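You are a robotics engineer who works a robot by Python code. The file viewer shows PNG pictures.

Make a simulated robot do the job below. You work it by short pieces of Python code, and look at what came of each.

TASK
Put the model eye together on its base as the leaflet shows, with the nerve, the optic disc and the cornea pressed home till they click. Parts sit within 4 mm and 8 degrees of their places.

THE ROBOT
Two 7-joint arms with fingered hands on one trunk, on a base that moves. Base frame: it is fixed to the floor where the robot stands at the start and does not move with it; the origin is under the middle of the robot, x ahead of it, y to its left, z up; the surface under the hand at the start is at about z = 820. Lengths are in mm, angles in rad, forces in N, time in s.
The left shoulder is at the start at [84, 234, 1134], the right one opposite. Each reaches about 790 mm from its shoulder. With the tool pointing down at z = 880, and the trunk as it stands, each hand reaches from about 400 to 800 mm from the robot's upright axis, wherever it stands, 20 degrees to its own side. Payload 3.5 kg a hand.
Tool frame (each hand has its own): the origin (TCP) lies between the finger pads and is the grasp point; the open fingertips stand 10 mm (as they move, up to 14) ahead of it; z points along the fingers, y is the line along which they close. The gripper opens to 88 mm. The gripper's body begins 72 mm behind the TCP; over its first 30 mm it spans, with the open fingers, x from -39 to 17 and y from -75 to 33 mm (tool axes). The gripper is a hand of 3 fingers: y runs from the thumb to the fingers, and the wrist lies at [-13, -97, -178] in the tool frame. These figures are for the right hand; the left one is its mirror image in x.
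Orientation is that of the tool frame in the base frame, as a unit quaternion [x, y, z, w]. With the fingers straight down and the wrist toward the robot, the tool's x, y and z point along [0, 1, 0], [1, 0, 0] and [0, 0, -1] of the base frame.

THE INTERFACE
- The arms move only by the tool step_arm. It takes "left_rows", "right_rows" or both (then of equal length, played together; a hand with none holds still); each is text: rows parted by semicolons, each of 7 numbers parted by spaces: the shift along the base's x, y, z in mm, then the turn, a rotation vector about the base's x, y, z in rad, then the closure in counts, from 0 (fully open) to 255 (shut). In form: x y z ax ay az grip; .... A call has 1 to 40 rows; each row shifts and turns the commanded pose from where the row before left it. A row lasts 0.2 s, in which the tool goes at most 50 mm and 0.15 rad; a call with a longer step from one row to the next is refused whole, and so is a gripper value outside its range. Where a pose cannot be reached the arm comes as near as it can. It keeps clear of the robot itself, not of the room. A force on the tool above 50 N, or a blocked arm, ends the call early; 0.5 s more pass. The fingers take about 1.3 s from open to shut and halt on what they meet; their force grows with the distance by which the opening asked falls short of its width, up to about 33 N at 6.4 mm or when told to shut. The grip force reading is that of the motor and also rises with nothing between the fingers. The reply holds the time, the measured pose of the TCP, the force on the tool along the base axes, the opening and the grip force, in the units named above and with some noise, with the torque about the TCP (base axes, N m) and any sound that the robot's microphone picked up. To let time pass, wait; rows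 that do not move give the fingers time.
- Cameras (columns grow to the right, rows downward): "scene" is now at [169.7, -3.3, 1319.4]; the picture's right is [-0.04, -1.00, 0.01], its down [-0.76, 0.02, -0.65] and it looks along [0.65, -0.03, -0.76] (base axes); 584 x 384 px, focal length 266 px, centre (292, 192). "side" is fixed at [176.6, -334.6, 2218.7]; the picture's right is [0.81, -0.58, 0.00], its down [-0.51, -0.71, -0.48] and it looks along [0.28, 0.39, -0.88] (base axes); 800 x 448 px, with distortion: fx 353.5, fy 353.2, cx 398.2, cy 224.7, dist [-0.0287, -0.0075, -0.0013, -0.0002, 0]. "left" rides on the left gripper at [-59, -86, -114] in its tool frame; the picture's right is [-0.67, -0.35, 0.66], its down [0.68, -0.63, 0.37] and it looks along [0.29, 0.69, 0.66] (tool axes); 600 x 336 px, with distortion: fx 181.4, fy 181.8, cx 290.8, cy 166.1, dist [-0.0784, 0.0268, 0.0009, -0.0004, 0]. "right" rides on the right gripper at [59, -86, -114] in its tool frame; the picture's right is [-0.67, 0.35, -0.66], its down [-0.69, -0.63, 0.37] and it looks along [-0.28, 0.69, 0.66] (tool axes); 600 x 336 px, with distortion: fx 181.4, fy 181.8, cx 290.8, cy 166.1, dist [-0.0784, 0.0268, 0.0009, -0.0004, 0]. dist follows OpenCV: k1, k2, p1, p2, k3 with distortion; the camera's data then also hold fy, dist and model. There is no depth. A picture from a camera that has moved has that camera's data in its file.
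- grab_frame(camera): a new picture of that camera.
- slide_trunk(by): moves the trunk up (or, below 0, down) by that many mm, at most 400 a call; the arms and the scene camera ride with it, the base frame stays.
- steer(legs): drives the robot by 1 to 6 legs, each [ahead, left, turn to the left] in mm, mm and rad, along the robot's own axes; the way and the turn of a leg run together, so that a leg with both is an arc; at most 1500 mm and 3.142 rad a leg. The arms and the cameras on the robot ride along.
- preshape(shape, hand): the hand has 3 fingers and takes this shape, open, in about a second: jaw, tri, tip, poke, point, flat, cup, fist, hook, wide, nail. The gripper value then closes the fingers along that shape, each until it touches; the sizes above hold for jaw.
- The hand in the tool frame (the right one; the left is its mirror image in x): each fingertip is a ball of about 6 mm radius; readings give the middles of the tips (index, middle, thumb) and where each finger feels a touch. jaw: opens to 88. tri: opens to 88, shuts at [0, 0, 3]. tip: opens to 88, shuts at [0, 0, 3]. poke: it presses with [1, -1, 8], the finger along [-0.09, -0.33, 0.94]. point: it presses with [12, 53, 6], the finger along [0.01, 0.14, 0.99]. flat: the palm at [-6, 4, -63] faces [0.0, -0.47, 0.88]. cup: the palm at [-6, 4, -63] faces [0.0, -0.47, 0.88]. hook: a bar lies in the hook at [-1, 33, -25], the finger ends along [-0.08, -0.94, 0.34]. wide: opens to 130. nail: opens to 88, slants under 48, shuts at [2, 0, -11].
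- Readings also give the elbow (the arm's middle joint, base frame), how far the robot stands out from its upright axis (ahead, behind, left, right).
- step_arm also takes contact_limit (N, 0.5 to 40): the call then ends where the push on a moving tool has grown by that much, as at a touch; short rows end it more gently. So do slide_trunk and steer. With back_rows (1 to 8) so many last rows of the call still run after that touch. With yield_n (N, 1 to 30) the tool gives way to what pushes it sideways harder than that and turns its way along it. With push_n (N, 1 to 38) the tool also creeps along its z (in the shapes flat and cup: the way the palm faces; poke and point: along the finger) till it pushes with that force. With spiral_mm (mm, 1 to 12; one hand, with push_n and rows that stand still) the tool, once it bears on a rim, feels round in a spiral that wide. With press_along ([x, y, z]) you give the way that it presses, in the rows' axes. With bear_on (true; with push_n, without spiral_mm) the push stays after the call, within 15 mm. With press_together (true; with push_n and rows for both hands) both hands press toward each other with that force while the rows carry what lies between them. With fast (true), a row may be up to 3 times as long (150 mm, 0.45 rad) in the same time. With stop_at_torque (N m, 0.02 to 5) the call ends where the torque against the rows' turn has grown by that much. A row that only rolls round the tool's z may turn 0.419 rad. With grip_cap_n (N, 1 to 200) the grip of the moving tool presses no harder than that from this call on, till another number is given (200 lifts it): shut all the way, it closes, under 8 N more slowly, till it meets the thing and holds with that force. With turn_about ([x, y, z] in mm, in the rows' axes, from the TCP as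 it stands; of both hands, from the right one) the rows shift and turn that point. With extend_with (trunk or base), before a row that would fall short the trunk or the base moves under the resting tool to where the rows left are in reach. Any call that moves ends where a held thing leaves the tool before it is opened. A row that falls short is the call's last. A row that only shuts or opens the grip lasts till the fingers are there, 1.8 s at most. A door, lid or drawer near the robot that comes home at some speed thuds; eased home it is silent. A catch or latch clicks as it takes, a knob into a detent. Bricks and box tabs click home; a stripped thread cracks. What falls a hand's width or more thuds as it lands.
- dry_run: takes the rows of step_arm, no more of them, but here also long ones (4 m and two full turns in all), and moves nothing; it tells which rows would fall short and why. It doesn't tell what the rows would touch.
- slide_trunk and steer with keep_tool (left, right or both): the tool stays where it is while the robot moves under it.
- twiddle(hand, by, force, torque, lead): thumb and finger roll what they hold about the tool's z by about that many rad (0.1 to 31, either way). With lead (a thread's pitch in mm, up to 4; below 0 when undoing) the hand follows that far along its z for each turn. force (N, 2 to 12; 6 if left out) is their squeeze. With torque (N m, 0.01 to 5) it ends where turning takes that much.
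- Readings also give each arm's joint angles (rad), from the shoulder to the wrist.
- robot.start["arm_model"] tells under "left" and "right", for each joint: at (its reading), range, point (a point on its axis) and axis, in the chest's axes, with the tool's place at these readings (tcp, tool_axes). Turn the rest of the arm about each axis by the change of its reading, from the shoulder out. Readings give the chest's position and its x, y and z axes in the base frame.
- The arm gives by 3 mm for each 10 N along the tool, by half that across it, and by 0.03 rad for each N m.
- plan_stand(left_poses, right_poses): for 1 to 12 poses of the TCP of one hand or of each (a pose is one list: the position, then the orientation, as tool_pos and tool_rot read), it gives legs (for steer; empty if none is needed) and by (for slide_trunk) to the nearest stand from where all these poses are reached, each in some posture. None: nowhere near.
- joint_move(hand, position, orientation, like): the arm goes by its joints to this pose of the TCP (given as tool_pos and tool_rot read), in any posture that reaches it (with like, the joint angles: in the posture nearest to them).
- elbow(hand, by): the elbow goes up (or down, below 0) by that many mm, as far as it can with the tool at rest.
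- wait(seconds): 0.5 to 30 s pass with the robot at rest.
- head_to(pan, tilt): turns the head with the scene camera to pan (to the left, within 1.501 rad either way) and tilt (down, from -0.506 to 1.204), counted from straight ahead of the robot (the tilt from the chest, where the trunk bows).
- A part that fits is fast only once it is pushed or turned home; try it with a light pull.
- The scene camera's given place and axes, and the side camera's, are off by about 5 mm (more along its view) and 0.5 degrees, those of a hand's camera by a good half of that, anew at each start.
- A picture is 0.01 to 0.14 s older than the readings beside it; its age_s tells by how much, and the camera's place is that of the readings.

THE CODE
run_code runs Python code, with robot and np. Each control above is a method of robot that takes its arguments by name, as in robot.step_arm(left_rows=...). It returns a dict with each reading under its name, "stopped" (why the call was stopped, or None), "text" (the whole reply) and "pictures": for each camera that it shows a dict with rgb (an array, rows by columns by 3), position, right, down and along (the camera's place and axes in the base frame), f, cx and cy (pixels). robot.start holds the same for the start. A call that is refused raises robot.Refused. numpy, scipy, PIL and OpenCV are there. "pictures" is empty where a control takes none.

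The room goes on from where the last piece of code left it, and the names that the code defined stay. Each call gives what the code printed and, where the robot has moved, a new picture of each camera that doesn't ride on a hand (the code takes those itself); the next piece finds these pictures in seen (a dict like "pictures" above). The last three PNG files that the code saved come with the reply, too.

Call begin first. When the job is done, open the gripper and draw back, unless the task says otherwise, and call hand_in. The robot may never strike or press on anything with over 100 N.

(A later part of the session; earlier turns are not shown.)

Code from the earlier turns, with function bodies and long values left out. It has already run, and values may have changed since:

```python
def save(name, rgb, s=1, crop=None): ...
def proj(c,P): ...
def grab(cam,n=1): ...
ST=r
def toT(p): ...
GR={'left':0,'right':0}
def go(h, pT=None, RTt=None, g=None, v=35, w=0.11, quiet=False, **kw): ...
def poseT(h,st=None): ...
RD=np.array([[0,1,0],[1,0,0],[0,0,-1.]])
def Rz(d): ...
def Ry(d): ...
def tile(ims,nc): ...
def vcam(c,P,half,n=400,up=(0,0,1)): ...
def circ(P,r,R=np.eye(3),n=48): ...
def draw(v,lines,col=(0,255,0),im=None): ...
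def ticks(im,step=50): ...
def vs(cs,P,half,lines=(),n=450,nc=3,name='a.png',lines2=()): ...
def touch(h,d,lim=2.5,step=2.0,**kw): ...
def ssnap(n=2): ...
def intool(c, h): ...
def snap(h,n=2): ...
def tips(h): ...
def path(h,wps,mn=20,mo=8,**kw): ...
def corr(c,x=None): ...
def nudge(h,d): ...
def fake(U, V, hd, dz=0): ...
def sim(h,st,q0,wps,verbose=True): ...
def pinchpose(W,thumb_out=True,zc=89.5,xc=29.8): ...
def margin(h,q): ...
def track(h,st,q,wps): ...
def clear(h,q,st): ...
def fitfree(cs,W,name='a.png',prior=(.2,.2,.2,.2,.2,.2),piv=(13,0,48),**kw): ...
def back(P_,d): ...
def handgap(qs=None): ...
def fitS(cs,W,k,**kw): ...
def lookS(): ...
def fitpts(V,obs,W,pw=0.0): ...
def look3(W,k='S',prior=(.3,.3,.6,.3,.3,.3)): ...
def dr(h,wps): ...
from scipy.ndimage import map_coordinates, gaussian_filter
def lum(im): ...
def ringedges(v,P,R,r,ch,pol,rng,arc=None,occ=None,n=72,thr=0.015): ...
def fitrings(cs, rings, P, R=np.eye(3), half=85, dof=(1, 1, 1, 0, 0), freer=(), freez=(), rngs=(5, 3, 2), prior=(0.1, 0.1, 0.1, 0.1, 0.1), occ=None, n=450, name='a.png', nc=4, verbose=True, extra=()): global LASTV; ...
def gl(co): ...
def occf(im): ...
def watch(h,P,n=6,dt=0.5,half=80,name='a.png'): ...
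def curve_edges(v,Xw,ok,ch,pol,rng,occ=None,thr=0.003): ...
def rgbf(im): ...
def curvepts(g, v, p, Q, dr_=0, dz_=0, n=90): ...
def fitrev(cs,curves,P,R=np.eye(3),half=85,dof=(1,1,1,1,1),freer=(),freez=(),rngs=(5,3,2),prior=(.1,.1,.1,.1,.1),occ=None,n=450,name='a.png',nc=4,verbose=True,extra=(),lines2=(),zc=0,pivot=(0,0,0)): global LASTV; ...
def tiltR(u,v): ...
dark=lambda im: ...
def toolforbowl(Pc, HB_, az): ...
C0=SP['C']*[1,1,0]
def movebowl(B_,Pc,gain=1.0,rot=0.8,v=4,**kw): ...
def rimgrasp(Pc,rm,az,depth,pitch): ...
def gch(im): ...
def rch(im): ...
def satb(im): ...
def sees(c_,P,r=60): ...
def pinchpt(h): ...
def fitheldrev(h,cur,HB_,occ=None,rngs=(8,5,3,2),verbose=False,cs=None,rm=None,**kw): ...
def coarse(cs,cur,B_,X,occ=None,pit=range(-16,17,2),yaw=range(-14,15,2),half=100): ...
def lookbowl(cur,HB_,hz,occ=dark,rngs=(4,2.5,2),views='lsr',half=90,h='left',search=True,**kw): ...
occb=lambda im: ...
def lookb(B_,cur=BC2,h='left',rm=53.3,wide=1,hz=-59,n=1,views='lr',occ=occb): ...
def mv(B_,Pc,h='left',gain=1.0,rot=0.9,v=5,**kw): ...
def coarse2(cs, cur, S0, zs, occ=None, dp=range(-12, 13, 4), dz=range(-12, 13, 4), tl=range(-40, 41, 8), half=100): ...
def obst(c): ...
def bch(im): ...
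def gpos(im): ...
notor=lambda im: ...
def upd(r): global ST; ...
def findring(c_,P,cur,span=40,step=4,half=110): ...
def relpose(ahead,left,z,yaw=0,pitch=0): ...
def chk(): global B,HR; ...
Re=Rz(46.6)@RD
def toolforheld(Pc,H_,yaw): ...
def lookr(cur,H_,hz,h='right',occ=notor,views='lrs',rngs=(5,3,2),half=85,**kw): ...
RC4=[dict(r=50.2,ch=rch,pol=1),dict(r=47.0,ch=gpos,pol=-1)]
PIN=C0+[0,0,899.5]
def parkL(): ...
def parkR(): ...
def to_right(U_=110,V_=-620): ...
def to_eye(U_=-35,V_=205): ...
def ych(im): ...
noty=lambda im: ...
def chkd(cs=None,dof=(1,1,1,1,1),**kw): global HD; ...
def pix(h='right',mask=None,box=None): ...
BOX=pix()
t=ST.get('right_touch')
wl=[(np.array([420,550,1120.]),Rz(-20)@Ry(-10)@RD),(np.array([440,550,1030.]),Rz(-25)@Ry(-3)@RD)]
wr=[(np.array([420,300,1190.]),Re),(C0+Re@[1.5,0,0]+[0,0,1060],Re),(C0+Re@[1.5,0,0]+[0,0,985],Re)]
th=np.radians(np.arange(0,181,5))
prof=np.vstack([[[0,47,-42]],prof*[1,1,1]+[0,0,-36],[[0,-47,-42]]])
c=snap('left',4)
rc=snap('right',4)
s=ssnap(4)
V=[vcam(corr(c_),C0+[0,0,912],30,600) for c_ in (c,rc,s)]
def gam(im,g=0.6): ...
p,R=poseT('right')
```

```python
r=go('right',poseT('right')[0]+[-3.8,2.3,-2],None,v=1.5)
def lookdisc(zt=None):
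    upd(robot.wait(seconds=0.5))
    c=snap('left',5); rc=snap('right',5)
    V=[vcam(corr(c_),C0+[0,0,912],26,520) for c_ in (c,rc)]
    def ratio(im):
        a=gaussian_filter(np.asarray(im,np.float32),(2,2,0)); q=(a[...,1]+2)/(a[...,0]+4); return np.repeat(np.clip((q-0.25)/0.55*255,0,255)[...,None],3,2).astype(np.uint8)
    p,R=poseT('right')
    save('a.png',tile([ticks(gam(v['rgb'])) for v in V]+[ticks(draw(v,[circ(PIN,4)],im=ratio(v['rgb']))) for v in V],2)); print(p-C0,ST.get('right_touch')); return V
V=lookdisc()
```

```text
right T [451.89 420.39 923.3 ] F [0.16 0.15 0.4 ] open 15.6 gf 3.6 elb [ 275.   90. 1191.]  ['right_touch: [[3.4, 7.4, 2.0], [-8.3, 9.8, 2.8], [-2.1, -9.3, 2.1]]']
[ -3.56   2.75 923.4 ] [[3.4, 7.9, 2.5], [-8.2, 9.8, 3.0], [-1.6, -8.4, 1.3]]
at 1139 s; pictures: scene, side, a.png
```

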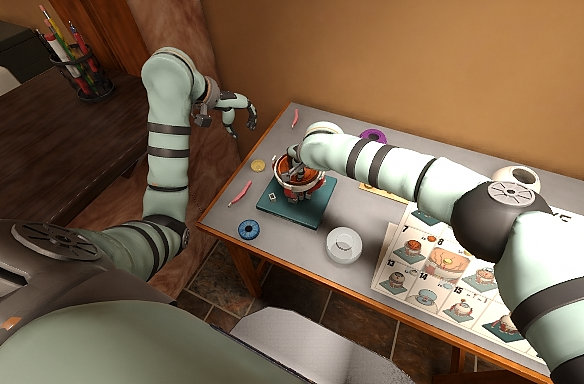

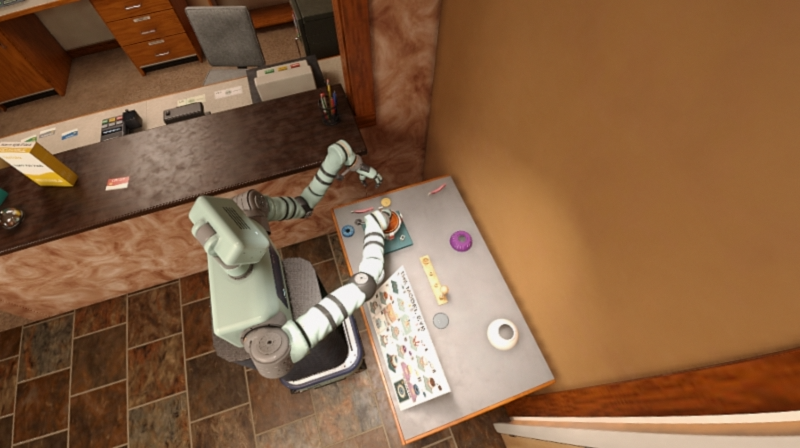

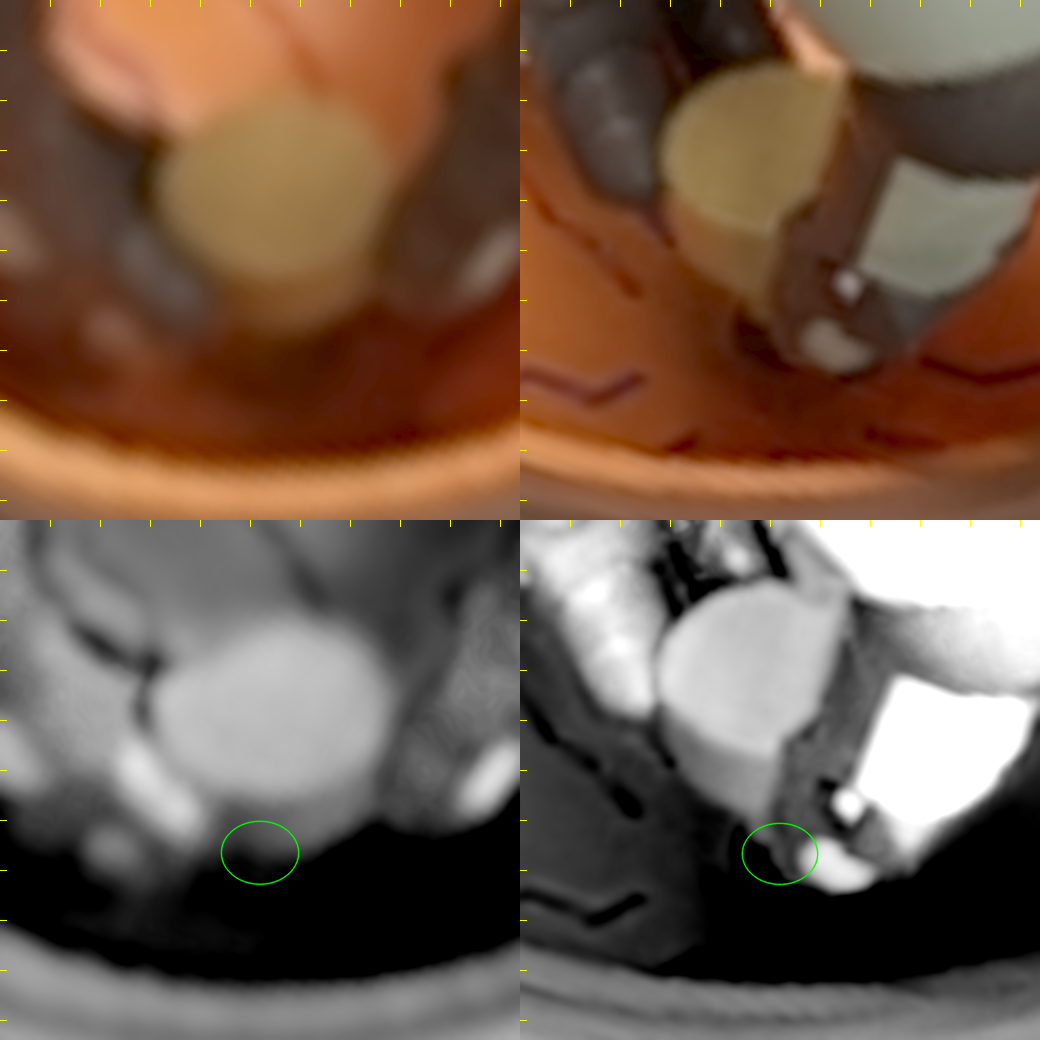

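```python
RETC=C0+[0.67,-0.17,944.4]
def regring(c_,cur=RC4,P=RETC,name=None,occ=notor):
    c_.pop('dpos',None)
    B_=fitrev([c_],cur,P,dof=(1,1,0,0,0),rngs=(3,2.5,2),n=500,half=70,occ=occ,name=name,verbose=False,prior=(.02,)*5); c_['dpos']=-(B_[0]-P); print(c_['hand'],'ring seen at',(B_[0]-P)[:2]); return c_
def grat(im): a=np.asarray(im,np.float32); return np.clip((a[...,1]+2)/(a[...,0]+4),0.45,0.8)
def dch(im): a=np.asarray(im,np.float32); return np.clip((a[...,1]-a[...,2])/(a[...,0]+8),0,1)
def fitdisc(B0,dof=(1,1,1,1,1),n=4):
    c=regring(snap('left',n),name='b.png'); rc=regring(snap('right',n),name='c.png')
    cur=[dict(r=11.1,ch=dch,pol=1,arc=(-1,0.15),thr=0.002),dict(r=11.1,ch=grat,pol=1,arc=(0.3,1),thr=0.001),dict(r=11,z=-8.8,ch=dch,pol=1,arc=(0.3,1),thr=0.002)]
    B_=fitrev([c,rc],cur,*B0,dof=dof,rngs=(2.5,2,1.5),half=24,n=600,zc=-4,prior=(.2,.2,.2,.1,.1),lines2=[circ(PIN,4)])
    print('disc top',B_[0]-C0,'bottom',B_[0]-9*B_[1][:,2]-C0,'TCP',poseT('right')[0]-C0); return B_
Bd=fitdisc((C0+[0,0,924.5],np.eye(3)))
```

```text
left ring seen at [-0.94 -1.  ]
right ring seen at [3.21 2.23]
fit [455.56 417.63 924.96] axis deg [0.09 2.44] r [np.float64(11.1), np.float64(11.1), np.float64(11.0)] z [np.float64(0.0), np.float64(0.0), np.float64(-8.8)] med px 0.46 n [67, 92]
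disc top [ -0.11   0.03 924.96] bottom [ -0.13  -0.35 915.97] TCP [ -3.56   2.75 923.4 ]
at 1139 s; pictures: b.png, c.png, a.png
```

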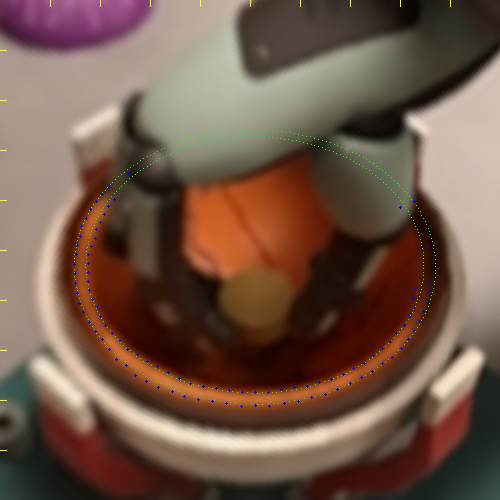

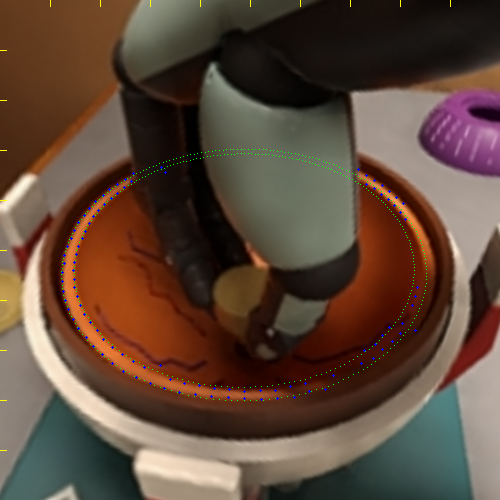

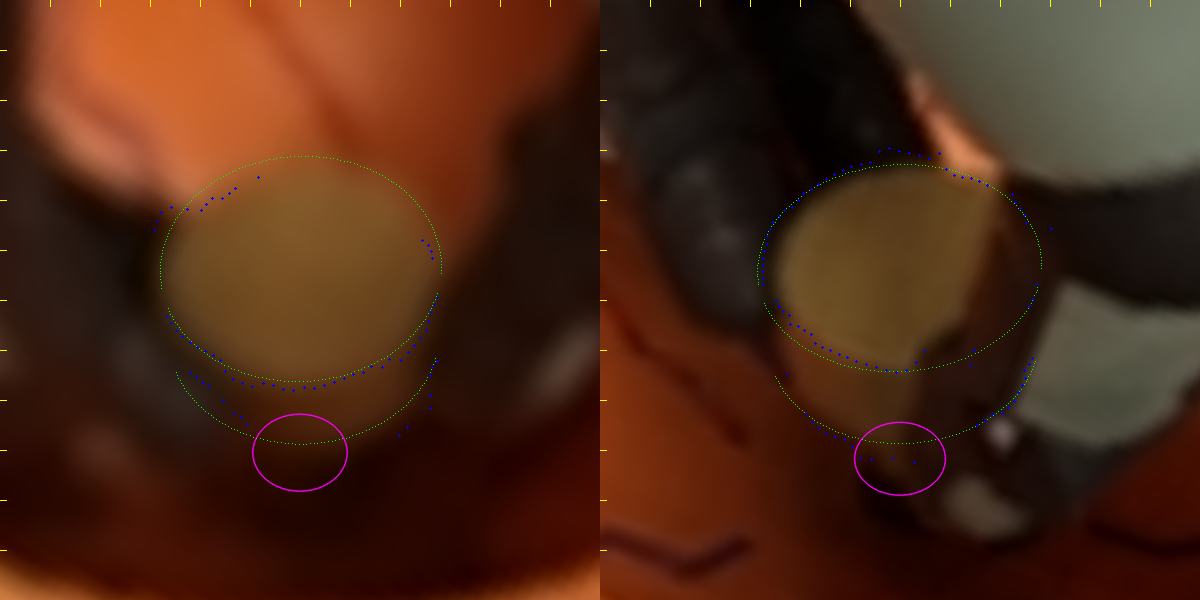

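```python
import inspect
print(poseT('right'),poseT('left'),GR)
print(ST.keys())
```

```text
(array([452.11, 420.35, 923.4 ]), array([[-0.73,  0.69,  0.  ],
       [ 0.69,  0.73,  0.  ],
       [ 0.  ,  0.  , -1.  ]])) (array([ 438.5 ,  551.96, 1030.1 ]), array([[ 0.42,  0.9 ,  0.05],
       [ 0.91, -0.42, -0.02],
       [-0.  ,  0.05, -1.  ]])) {'left': 170, 'right': 240}
dict_keys(['stopped', 'text', 'time', 'left_tool_pos', 'left_tool_rot', 'left_contact_force', 'left_mean force', 'left_torque', 'left_opening', 'left_finger_force', 'left_shape', 'left_fingertips', 'left_joint angles', 'left_elbow', 'right_tool_pos', 'right_tool_rot', 'right_contact_force', 'right_mean force', 'right_torque', 'right_opening', 'right_finger_force', 'right_shape', 'right_fingertips', 'right_touch', 'right_joint angles', 'right_elbow', 'trunk travel left (down, up)', 'robot x, y, heading', 'stands out', 'chest position', 'chest axes', 'head pan, tilt', 'pictures'])
at 1139 s; pictures: none, as the robot has not moved
```

```python
r=touch('right',[0,0,-12],lim=2.0,step=2)
print(poseT('right')[0]-C0, ST.get('right_touch'), ST['right_opening'])
V=lookdisc()
```

```text
right T [448.17 418.88 909.6 ] F [-0.56  0.15  0.  ] open 15.6 gf 3.7 elb [ 271.   96. 1184.]  ['right_touch: [[2.7, 8.2, 1.6], [-8.4, 10.2, 2.4], [-1.7, -9.1, 1.2]]']
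[ -7.51   1.27 909.6 ] [[2.7, 8.2, 1.6], [-8.4, 10.2, 2.4], [-1.7, -9.1, 1.2]] 15.6
[ -7.38   1.21 909.8 ] [[3.3, 7.5, 2.6], [-7.4, 9.8, 3.3], [-2.4, -8.9, 1.4]]
at 1141 s; pictures: scene, side, a.png
```

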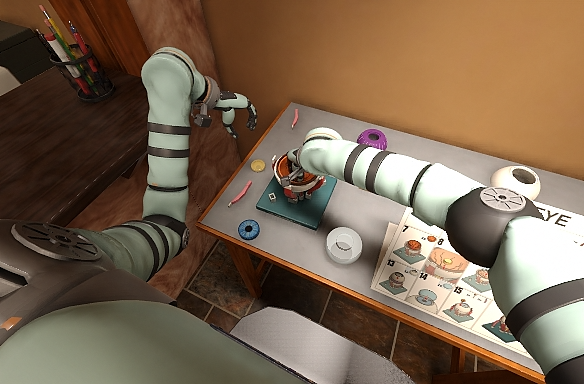

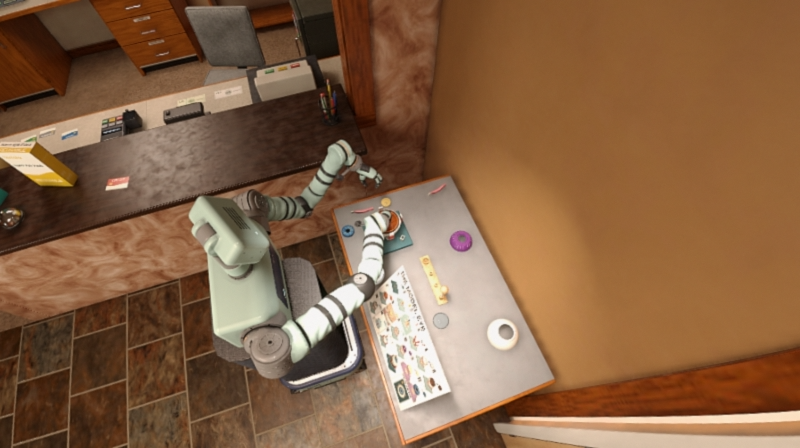

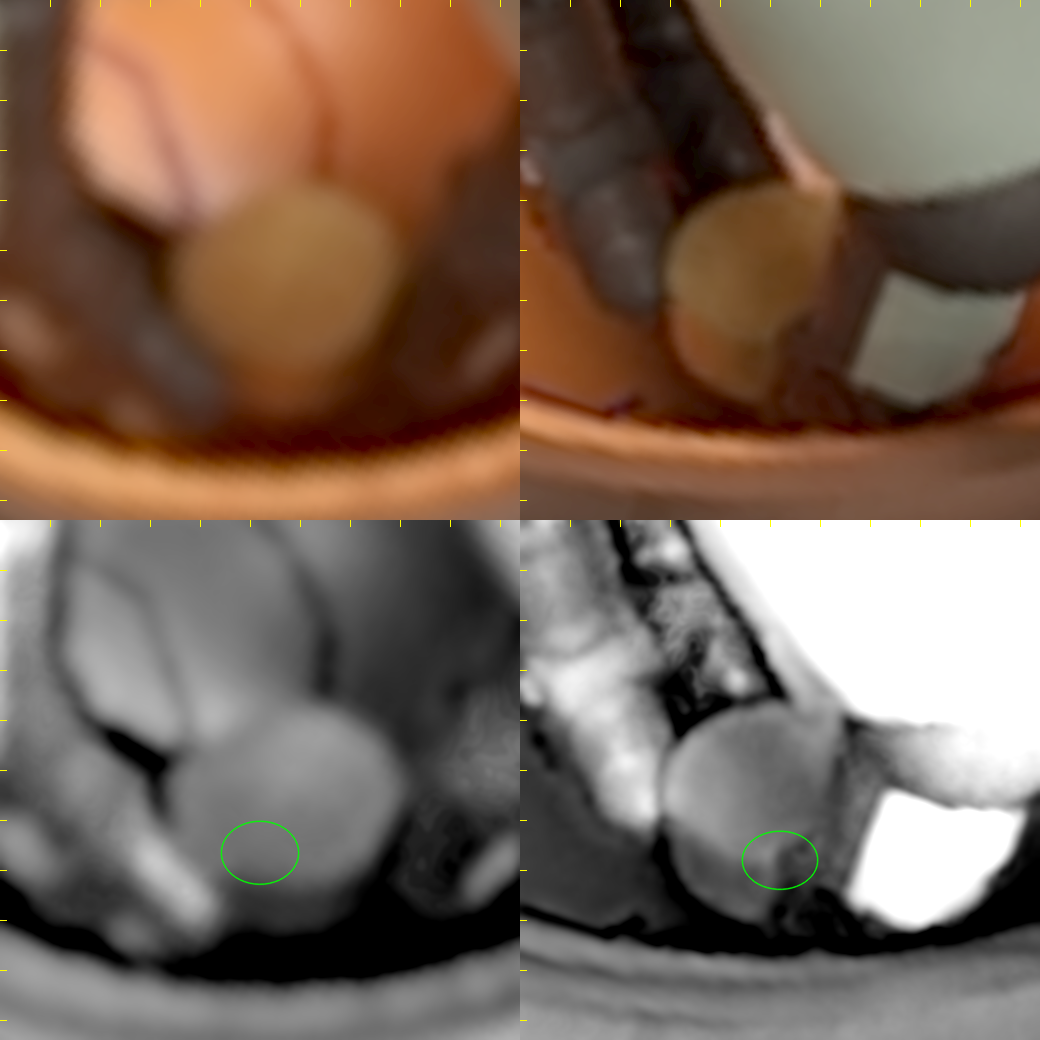

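```python
p,R=poseT('right')
Bd=fitdisc((p+np.array([3.5,-2.7,1.6]),np.eye(3)))
print(ST['right_joint angles'])
```

```text
left ring seen at [-0.96 -0.98]
right ring seen at [1.06 0.84]
fit [452.04 417.07 914.8 ] axis deg [ 4.22 -0.26] r [np.float64(11.1), np.float64(11.1), np.float64(11.0)] z [np.float64(0.0), np.float64(0.0), np.float64(-8.8)] med px 0.37 n [68, 97]
disc top [ -3.64  -0.54 914.8 ] bottom [ -4.3   -0.5  905.82] TCP [ -7.38   1.21 909.8 ]
[1.461, -0.103, -1.552, 0.838, 1.325, -0.791, 0.846]
at 1141 s; pictures: b.png, c.png, a.png
```

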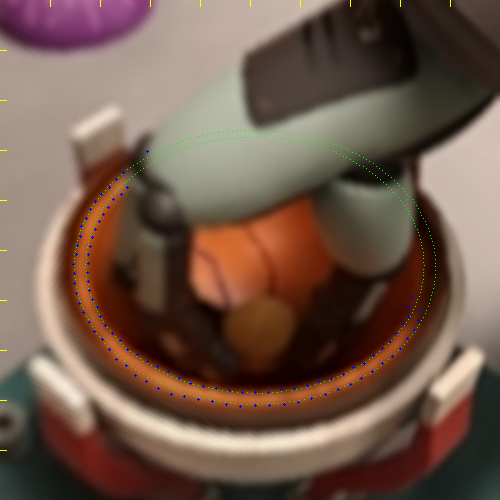

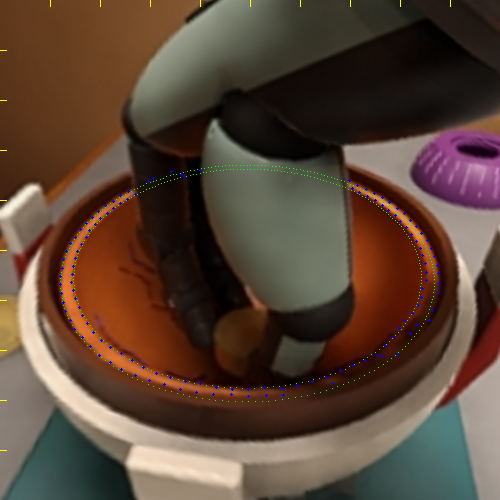

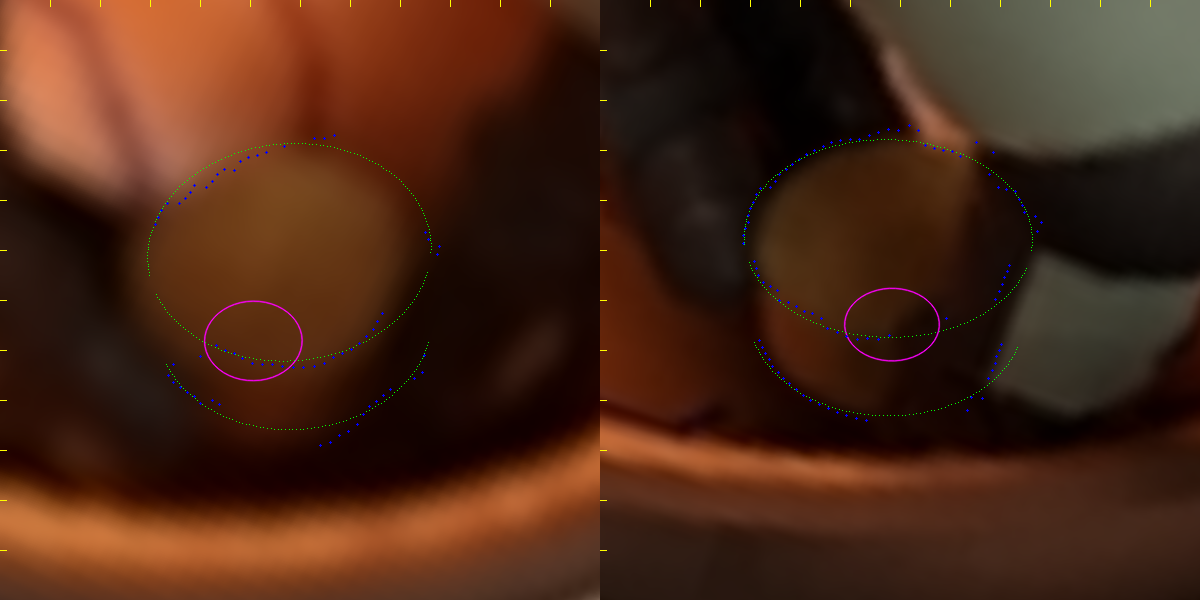

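```python
nudge('right',[3.9,0.8,0]); 
p,R=poseT('right'); print(p-C0)
Bd=fitdisc((p+np.array([3.7,-1.9,4]),np.eye(3)))
```

```text
[ -1.51   2.52 910.6 ]
left ring seen at [-0.92 -0.93]
right ring seen at [2.93 1.91]
fit [458.49 417.98 912.51] axis deg [1.76 4.89] r [np.float64(11.1), np.float64(11.1), np.float64(11.0)] z [np.float64(0.0), np.float64(0.0), np.float64(-8.8)] med px 0.43 n [65, 105]
disc top [  2.82   0.38 912.51] bottom [  2.54  -0.39 903.55] TCP [ -1.51   2.52 910.6 ]
at 1142 s; pictures: scene, side, b.png, c.png, a.png
```

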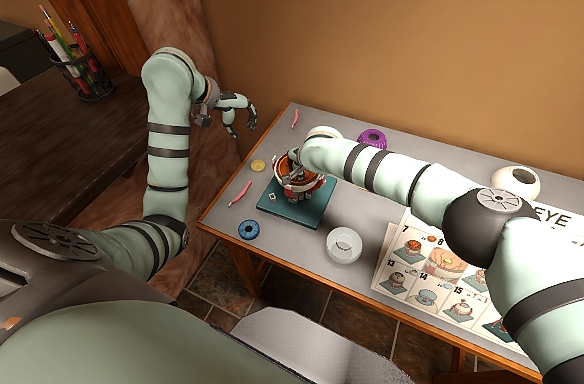

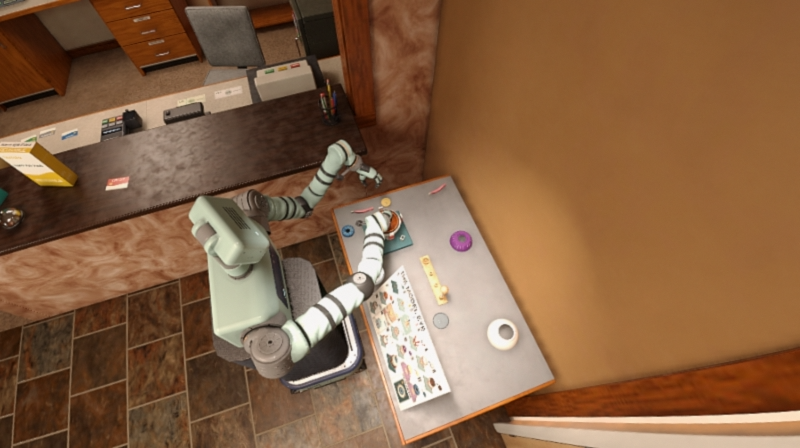

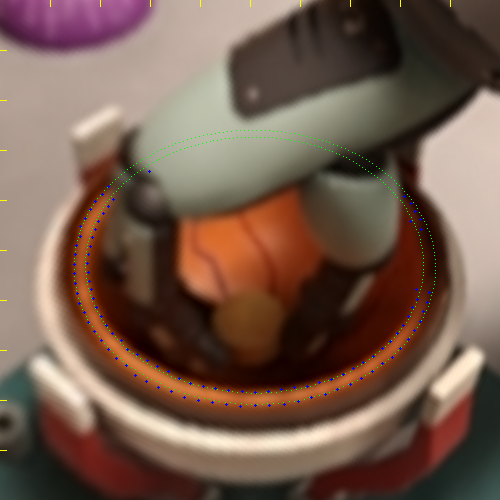

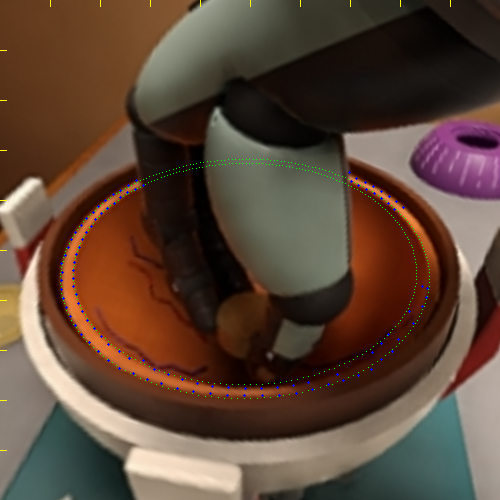

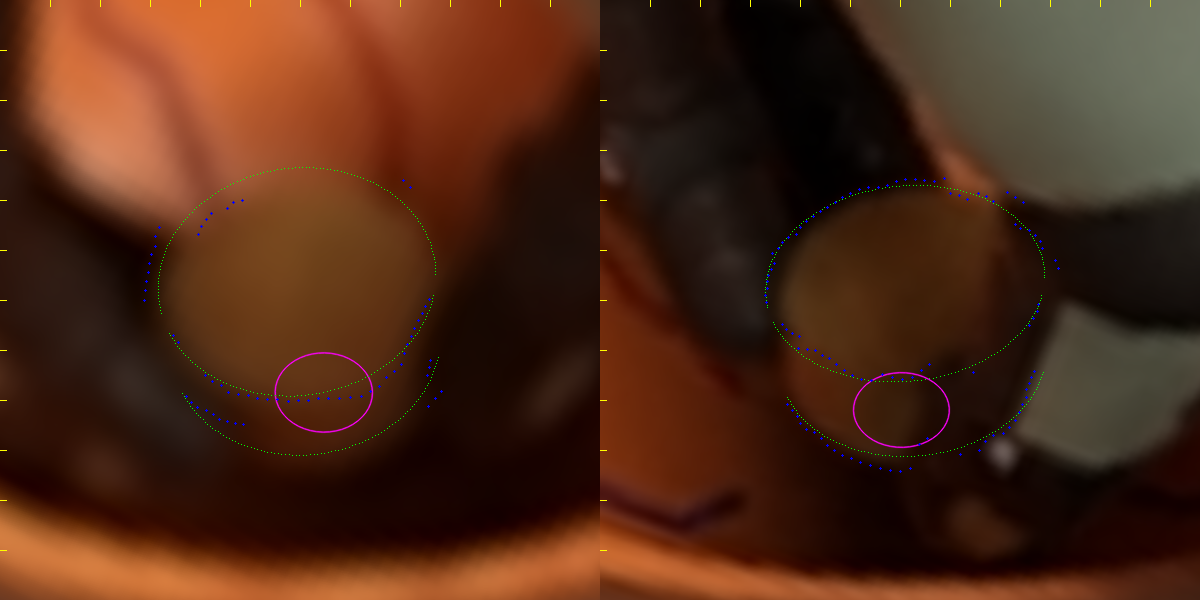

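```python
def servoxy(h,tgt,tol=0.6,n=5,gain=0.7):
    for i in range(n):
        p=poseT(h)[0]; e=np.array(tgt[:2])-p[:2]
        if np.linalg.norm(e)<tol: break
        nudge(h,[gain*e[0],gain*e[1],0])
        print('  ',poseT(h)[0]-C0)
    return poseT(h)[0]
servoxy('right',C0+[-3.6,2.4,0])
for i in range(2):
    nudge('right',[0,0,-1.5]); print(poseT('right')[0]-C0,toT(ST['right_mean force']) if 'right_mean force' in ST else None)
```

```text
[ -1.49   2.42 910.6 ]
   [ -2.98   1.46 909.4 ]
   [ -4.03   2.92 908.7 ]
   [ -3.92   2.54 908.8 ]
[ -4.     2.83 908.1 ] [ 0.34  0.07 -0.36]
[ -4.75   2.19 907.2 ] [-0.14 -0.37  0.61]
at 1146 s; pictures: scene, side
```

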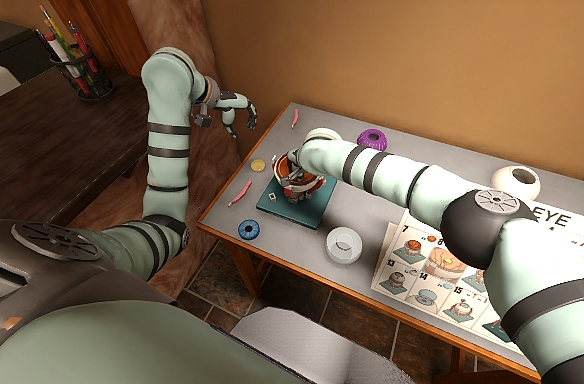

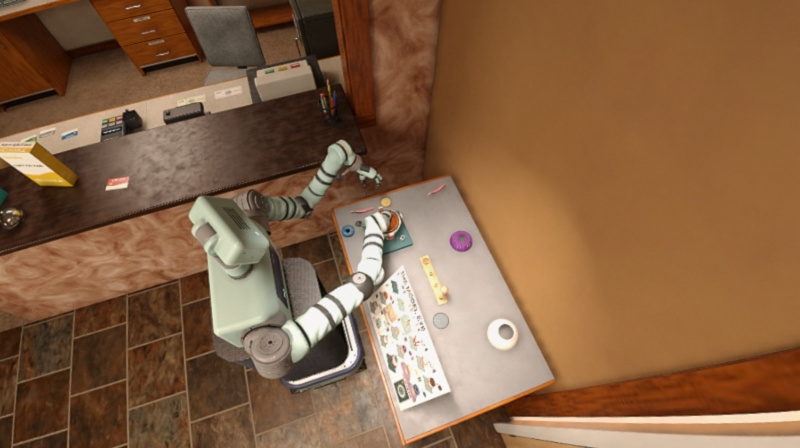

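```python
p,R=poseT('right'); print(p-C0, ST['right_touch'],ST['right_opening'])
Bd=fitdisc((p+np.array([3.7,-2.3,2.5]),np.eye(3)),n=6)
```

```text
[ -4.75   2.19 907.2 ] [[4.6, 10.5, 4.6], [-8.7, 9.2, 2.4], [-2.3, -8.7, 1.8]] 14.7
left ring seen at [-1.05 -0.6 ]
right ring seen at [1.52 1.04]
fit [457.21 418.51 909.05] axis deg [1.   3.96] r [np.float64(11.1), np.float64(11.1), np.float64(11.0)] z [np.float64(0.0), np.float64(0.0), np.float64(-8.8)] med px 0.33 n [60, 97]
disc top [  1.53   0.91 909.05] bottom [  1.38   0.29 900.07] TCP [ -4.75   2.19 907.2 ]
at 1146 s; pictures: b.png, c.png, a.png
```

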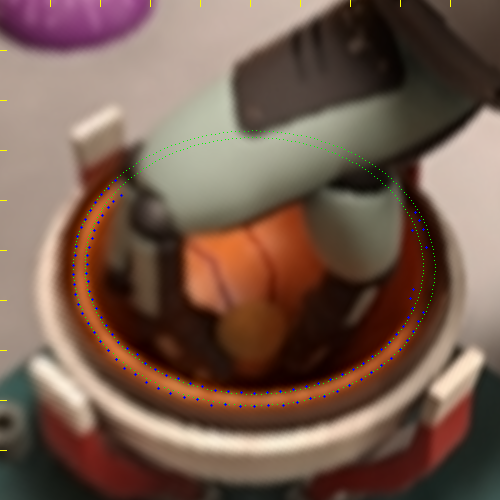

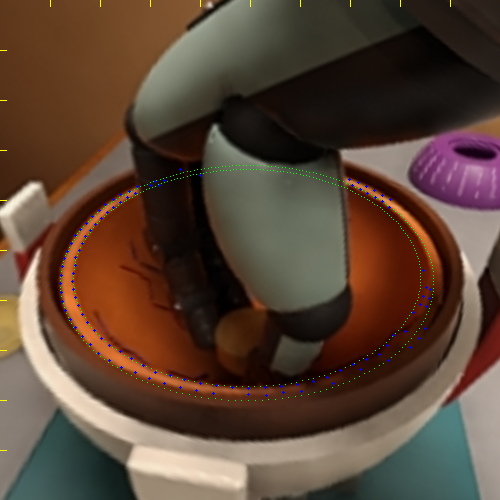

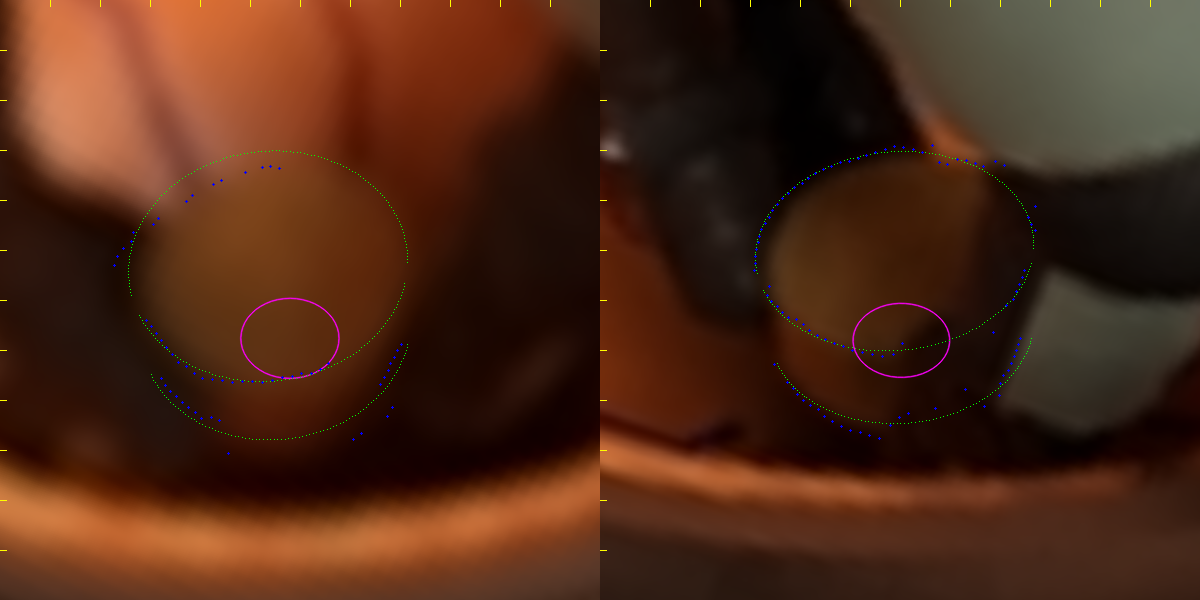

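```python
for i in range(5):
    nudge('right',[0,0,-1.2]); F=toT(ST['right_mean force']); print(poseT('right')[0]-C0,F,ST.get('right_touch'),ST['right_opening'])
    if F[2]>2.0: break
p,R=poseT('right')
Bd=fitdisc((p+np.array([5,-2,2.5]),np.eye(3)),n=6)
```

```text
[ -1.82   2.84 906.5 ] [0.12 0.22 2.68] [[3.9, 9.0, 5.0], [-9.1, 9.5, 3.2], [-1.1, -10.9, 4.3]] 14.8
left ring seen at [-1.32 -0.87]
right ring seen at [3.35 1.2 ]
fit [457.88 418.02 908.82] axis deg [3.79 3.83] r [np.float64(11.1), np.float64(11.1), np.float64(11.0)] z [np.float64(0.0), np.float64(0.0), np.float64(-8.8)] med px 0.38 n [56, 99]
disc top [  2.21   0.42 908.82] bottom [  1.61  -0.18 899.86] TCP [ -1.82   2.84 906.5 ]
at 1147 s; pictures: scene, side, b.png, c.png, a.png
```

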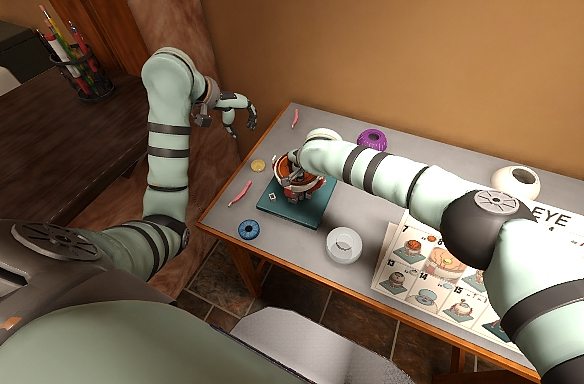

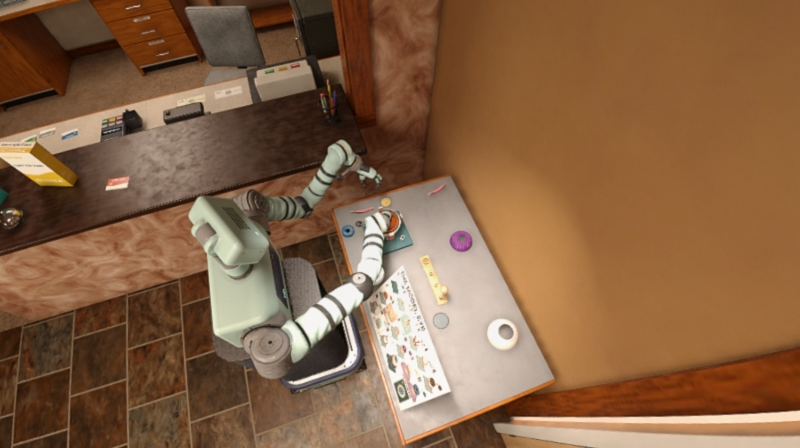

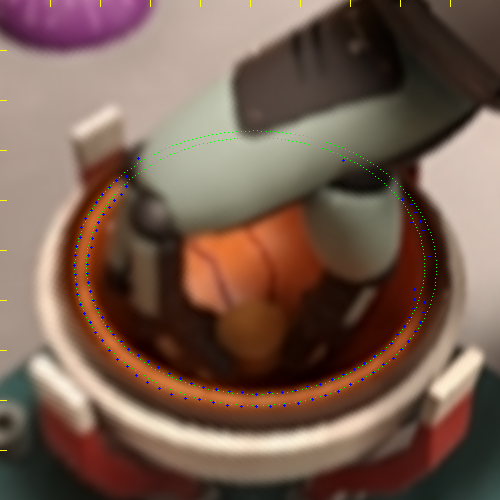

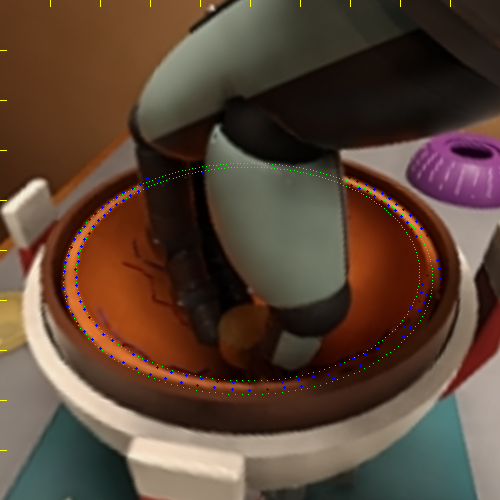

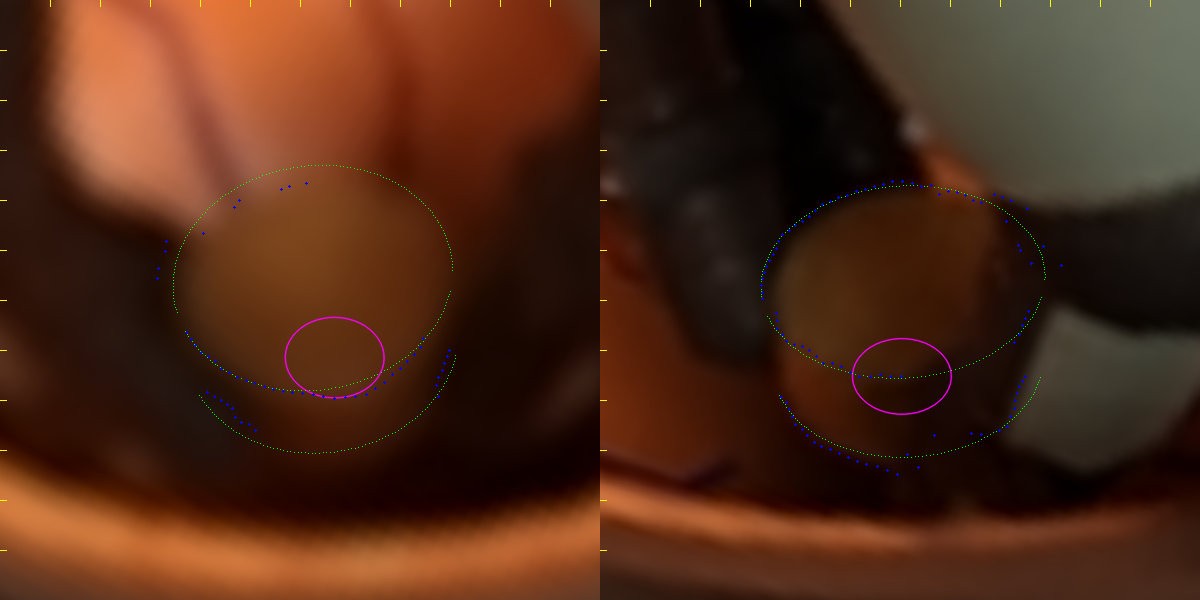

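```python
def stat(h='right'):
    print(poseT(h)[0]-C0,'F',toT(ST[h+'_mean force']) if h+'_mean force' in ST else toT(ST[h+'_contact_force']),ST.get(h+'_touch'),ST[h+'_opening'])
for i in range(3):
    nudge('right',[-0.8,0,0]); stat()
p,R=poseT('right')
Bd=fitdisc((p+np.array([5,-2,2.5]),np.eye(3)),n=6)
```

```text
[ -3.95   3.36 906.2 ] F [1.62 0.52 2.51] [[3.9, 9.1, 5.1], [-9.1, 11.4, 2.5], [-0.6, -11.2, 4.1]] 14.3
[ -5.41   1.58 906.9 ] F [0.9  0.55 0.51] [[3.0, 7.7, 2.4], [-9.1, 10.1, 3.1], [-1.2, -10.9, 4.0]] 16.2
[ -5.79   1.47 907.  ] F [1.9  0.41 1.96] [[2.0, 8.4, 2.3], [-8.8, 11.1, 2.6], [0.2, -10.5, 4.9]] 15.2
left ring seen at [-2.07 -0.9 ]
right ring seen at [1.25 0.77]
fit [457.56 417.58 908.49] axis deg [2.96 1.94] r [np.float64(11.1), np.float64(11.1), np.float64(11.0)] z [np.float64(0.0), np.float64(0.0), np.float64(-8.8)] med px 0.39 n [61, 95]
disc top [  1.88  -0.03 908.49] bottom [  1.42  -0.33 899.51] TCP [ -5.79   1.47 907.  ]
at 1149 s; pictures: scene, side, b.png, c.png, a.png
```

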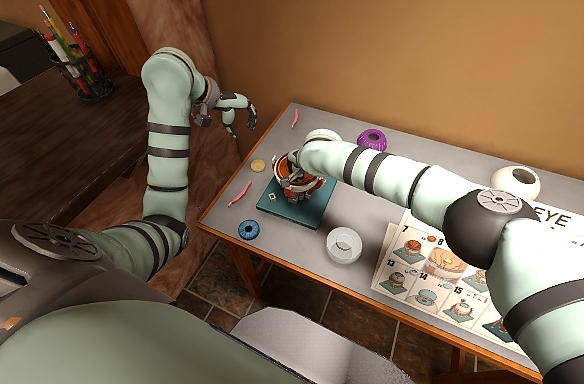

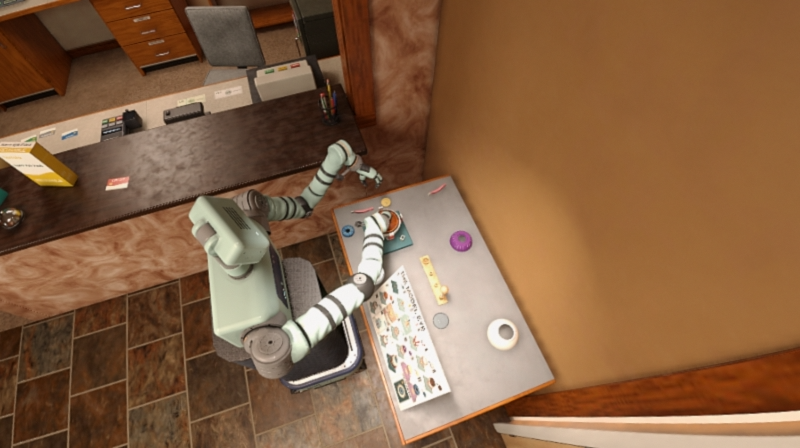

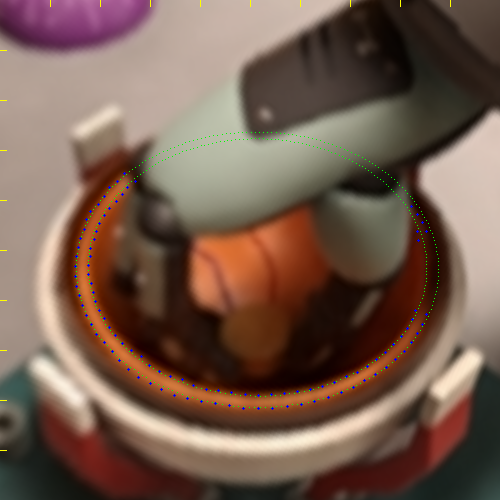

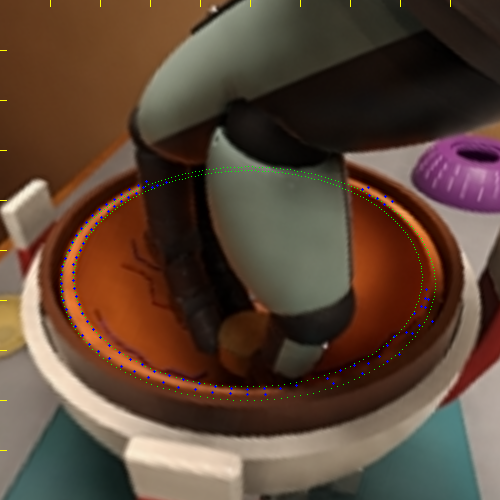

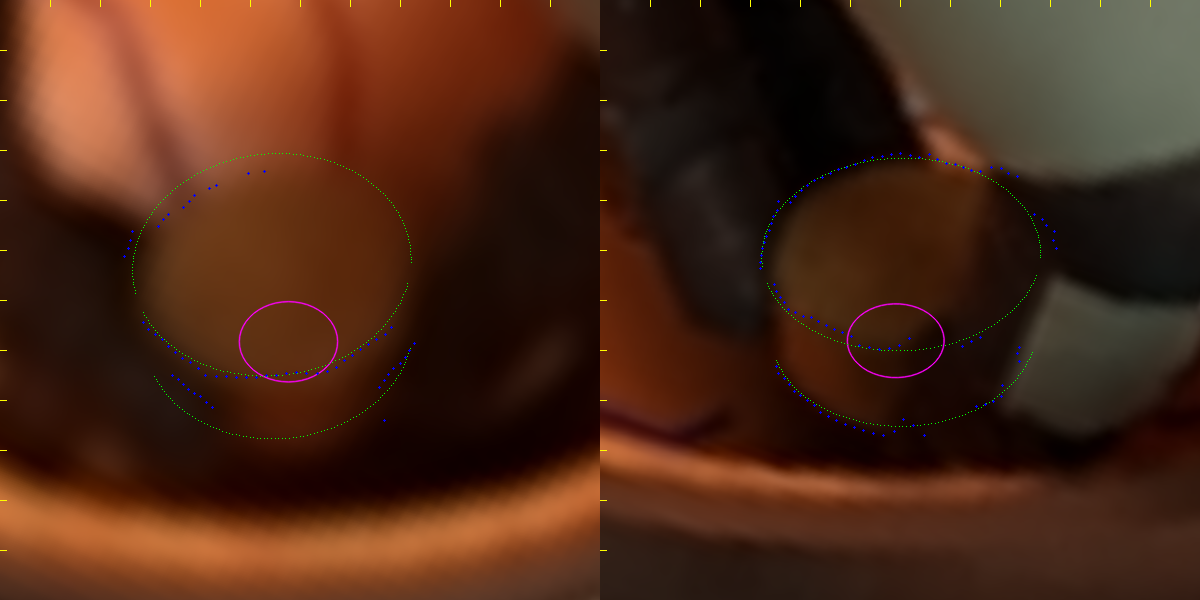

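```python
def tipinfo(h='right'):
    p,R=poseT(h); t=np.array(ST[h+'_fingertips']); W=p+t@R.T-C0
    for w in W: print('   tip',w,'dist to sphere centre+6: %.1f'%(np.linalg.norm(w-[0.67,-0.17,940.4])+6))
tipinfo()
nudge('right',[0.5,0,1.5]); stat(); tipinfo()
p,R=poseT('right')
Bd=fitdisc((p+np.array([5,-2,2.5]),np.eye(3)),n=6)
```

```text
   tip [ -1.22  14.47 904.4 ] dist to sphere centre+6: 44.9
   tip [ 10.15   5.54 902.7 ] dist to sphere centre+6: 45.3
   tip [-13.92  -8.6  904.4 ] dist to sphere centre+6: 45.7
[ -4.74   3.55 907.9 ] F [0.42 0.19 0.84] [[3.0, 7.5, 2.4], [-8.4, 10.2, 3.5], [-0.5, -10.6, 4.1]] 14.3
   tip [ -0.17  16.56 905.3 ] dist to sphere centre+6: 44.9
   tip [ 11.72   6.72 903.87] dist to sphere centre+6: 44.8
   tip [-14.43  -6.42 905.31] dist to sphere centre+6: 44.7
left ring seen at [-1.48 -1.  ]
right ring seen at [2.29 2.2 ]
fit [455.69 418.1  908.88] axis deg [4.97 0.42] r [np.float64(11.1), np.float64(11.1), np.float64(11.0)] z [np.float64(0.0), np.float64(0.0), np.float64(-8.8)] med px 0.32 n [80, 84]
disc top [  0.02   0.49 908.88] bottom [ -0.76   0.43 899.92] TCP [ -4.74   3.55 907.9 ]
at 1150 s; pictures: scene, side, b.png, c.png, a.png
```

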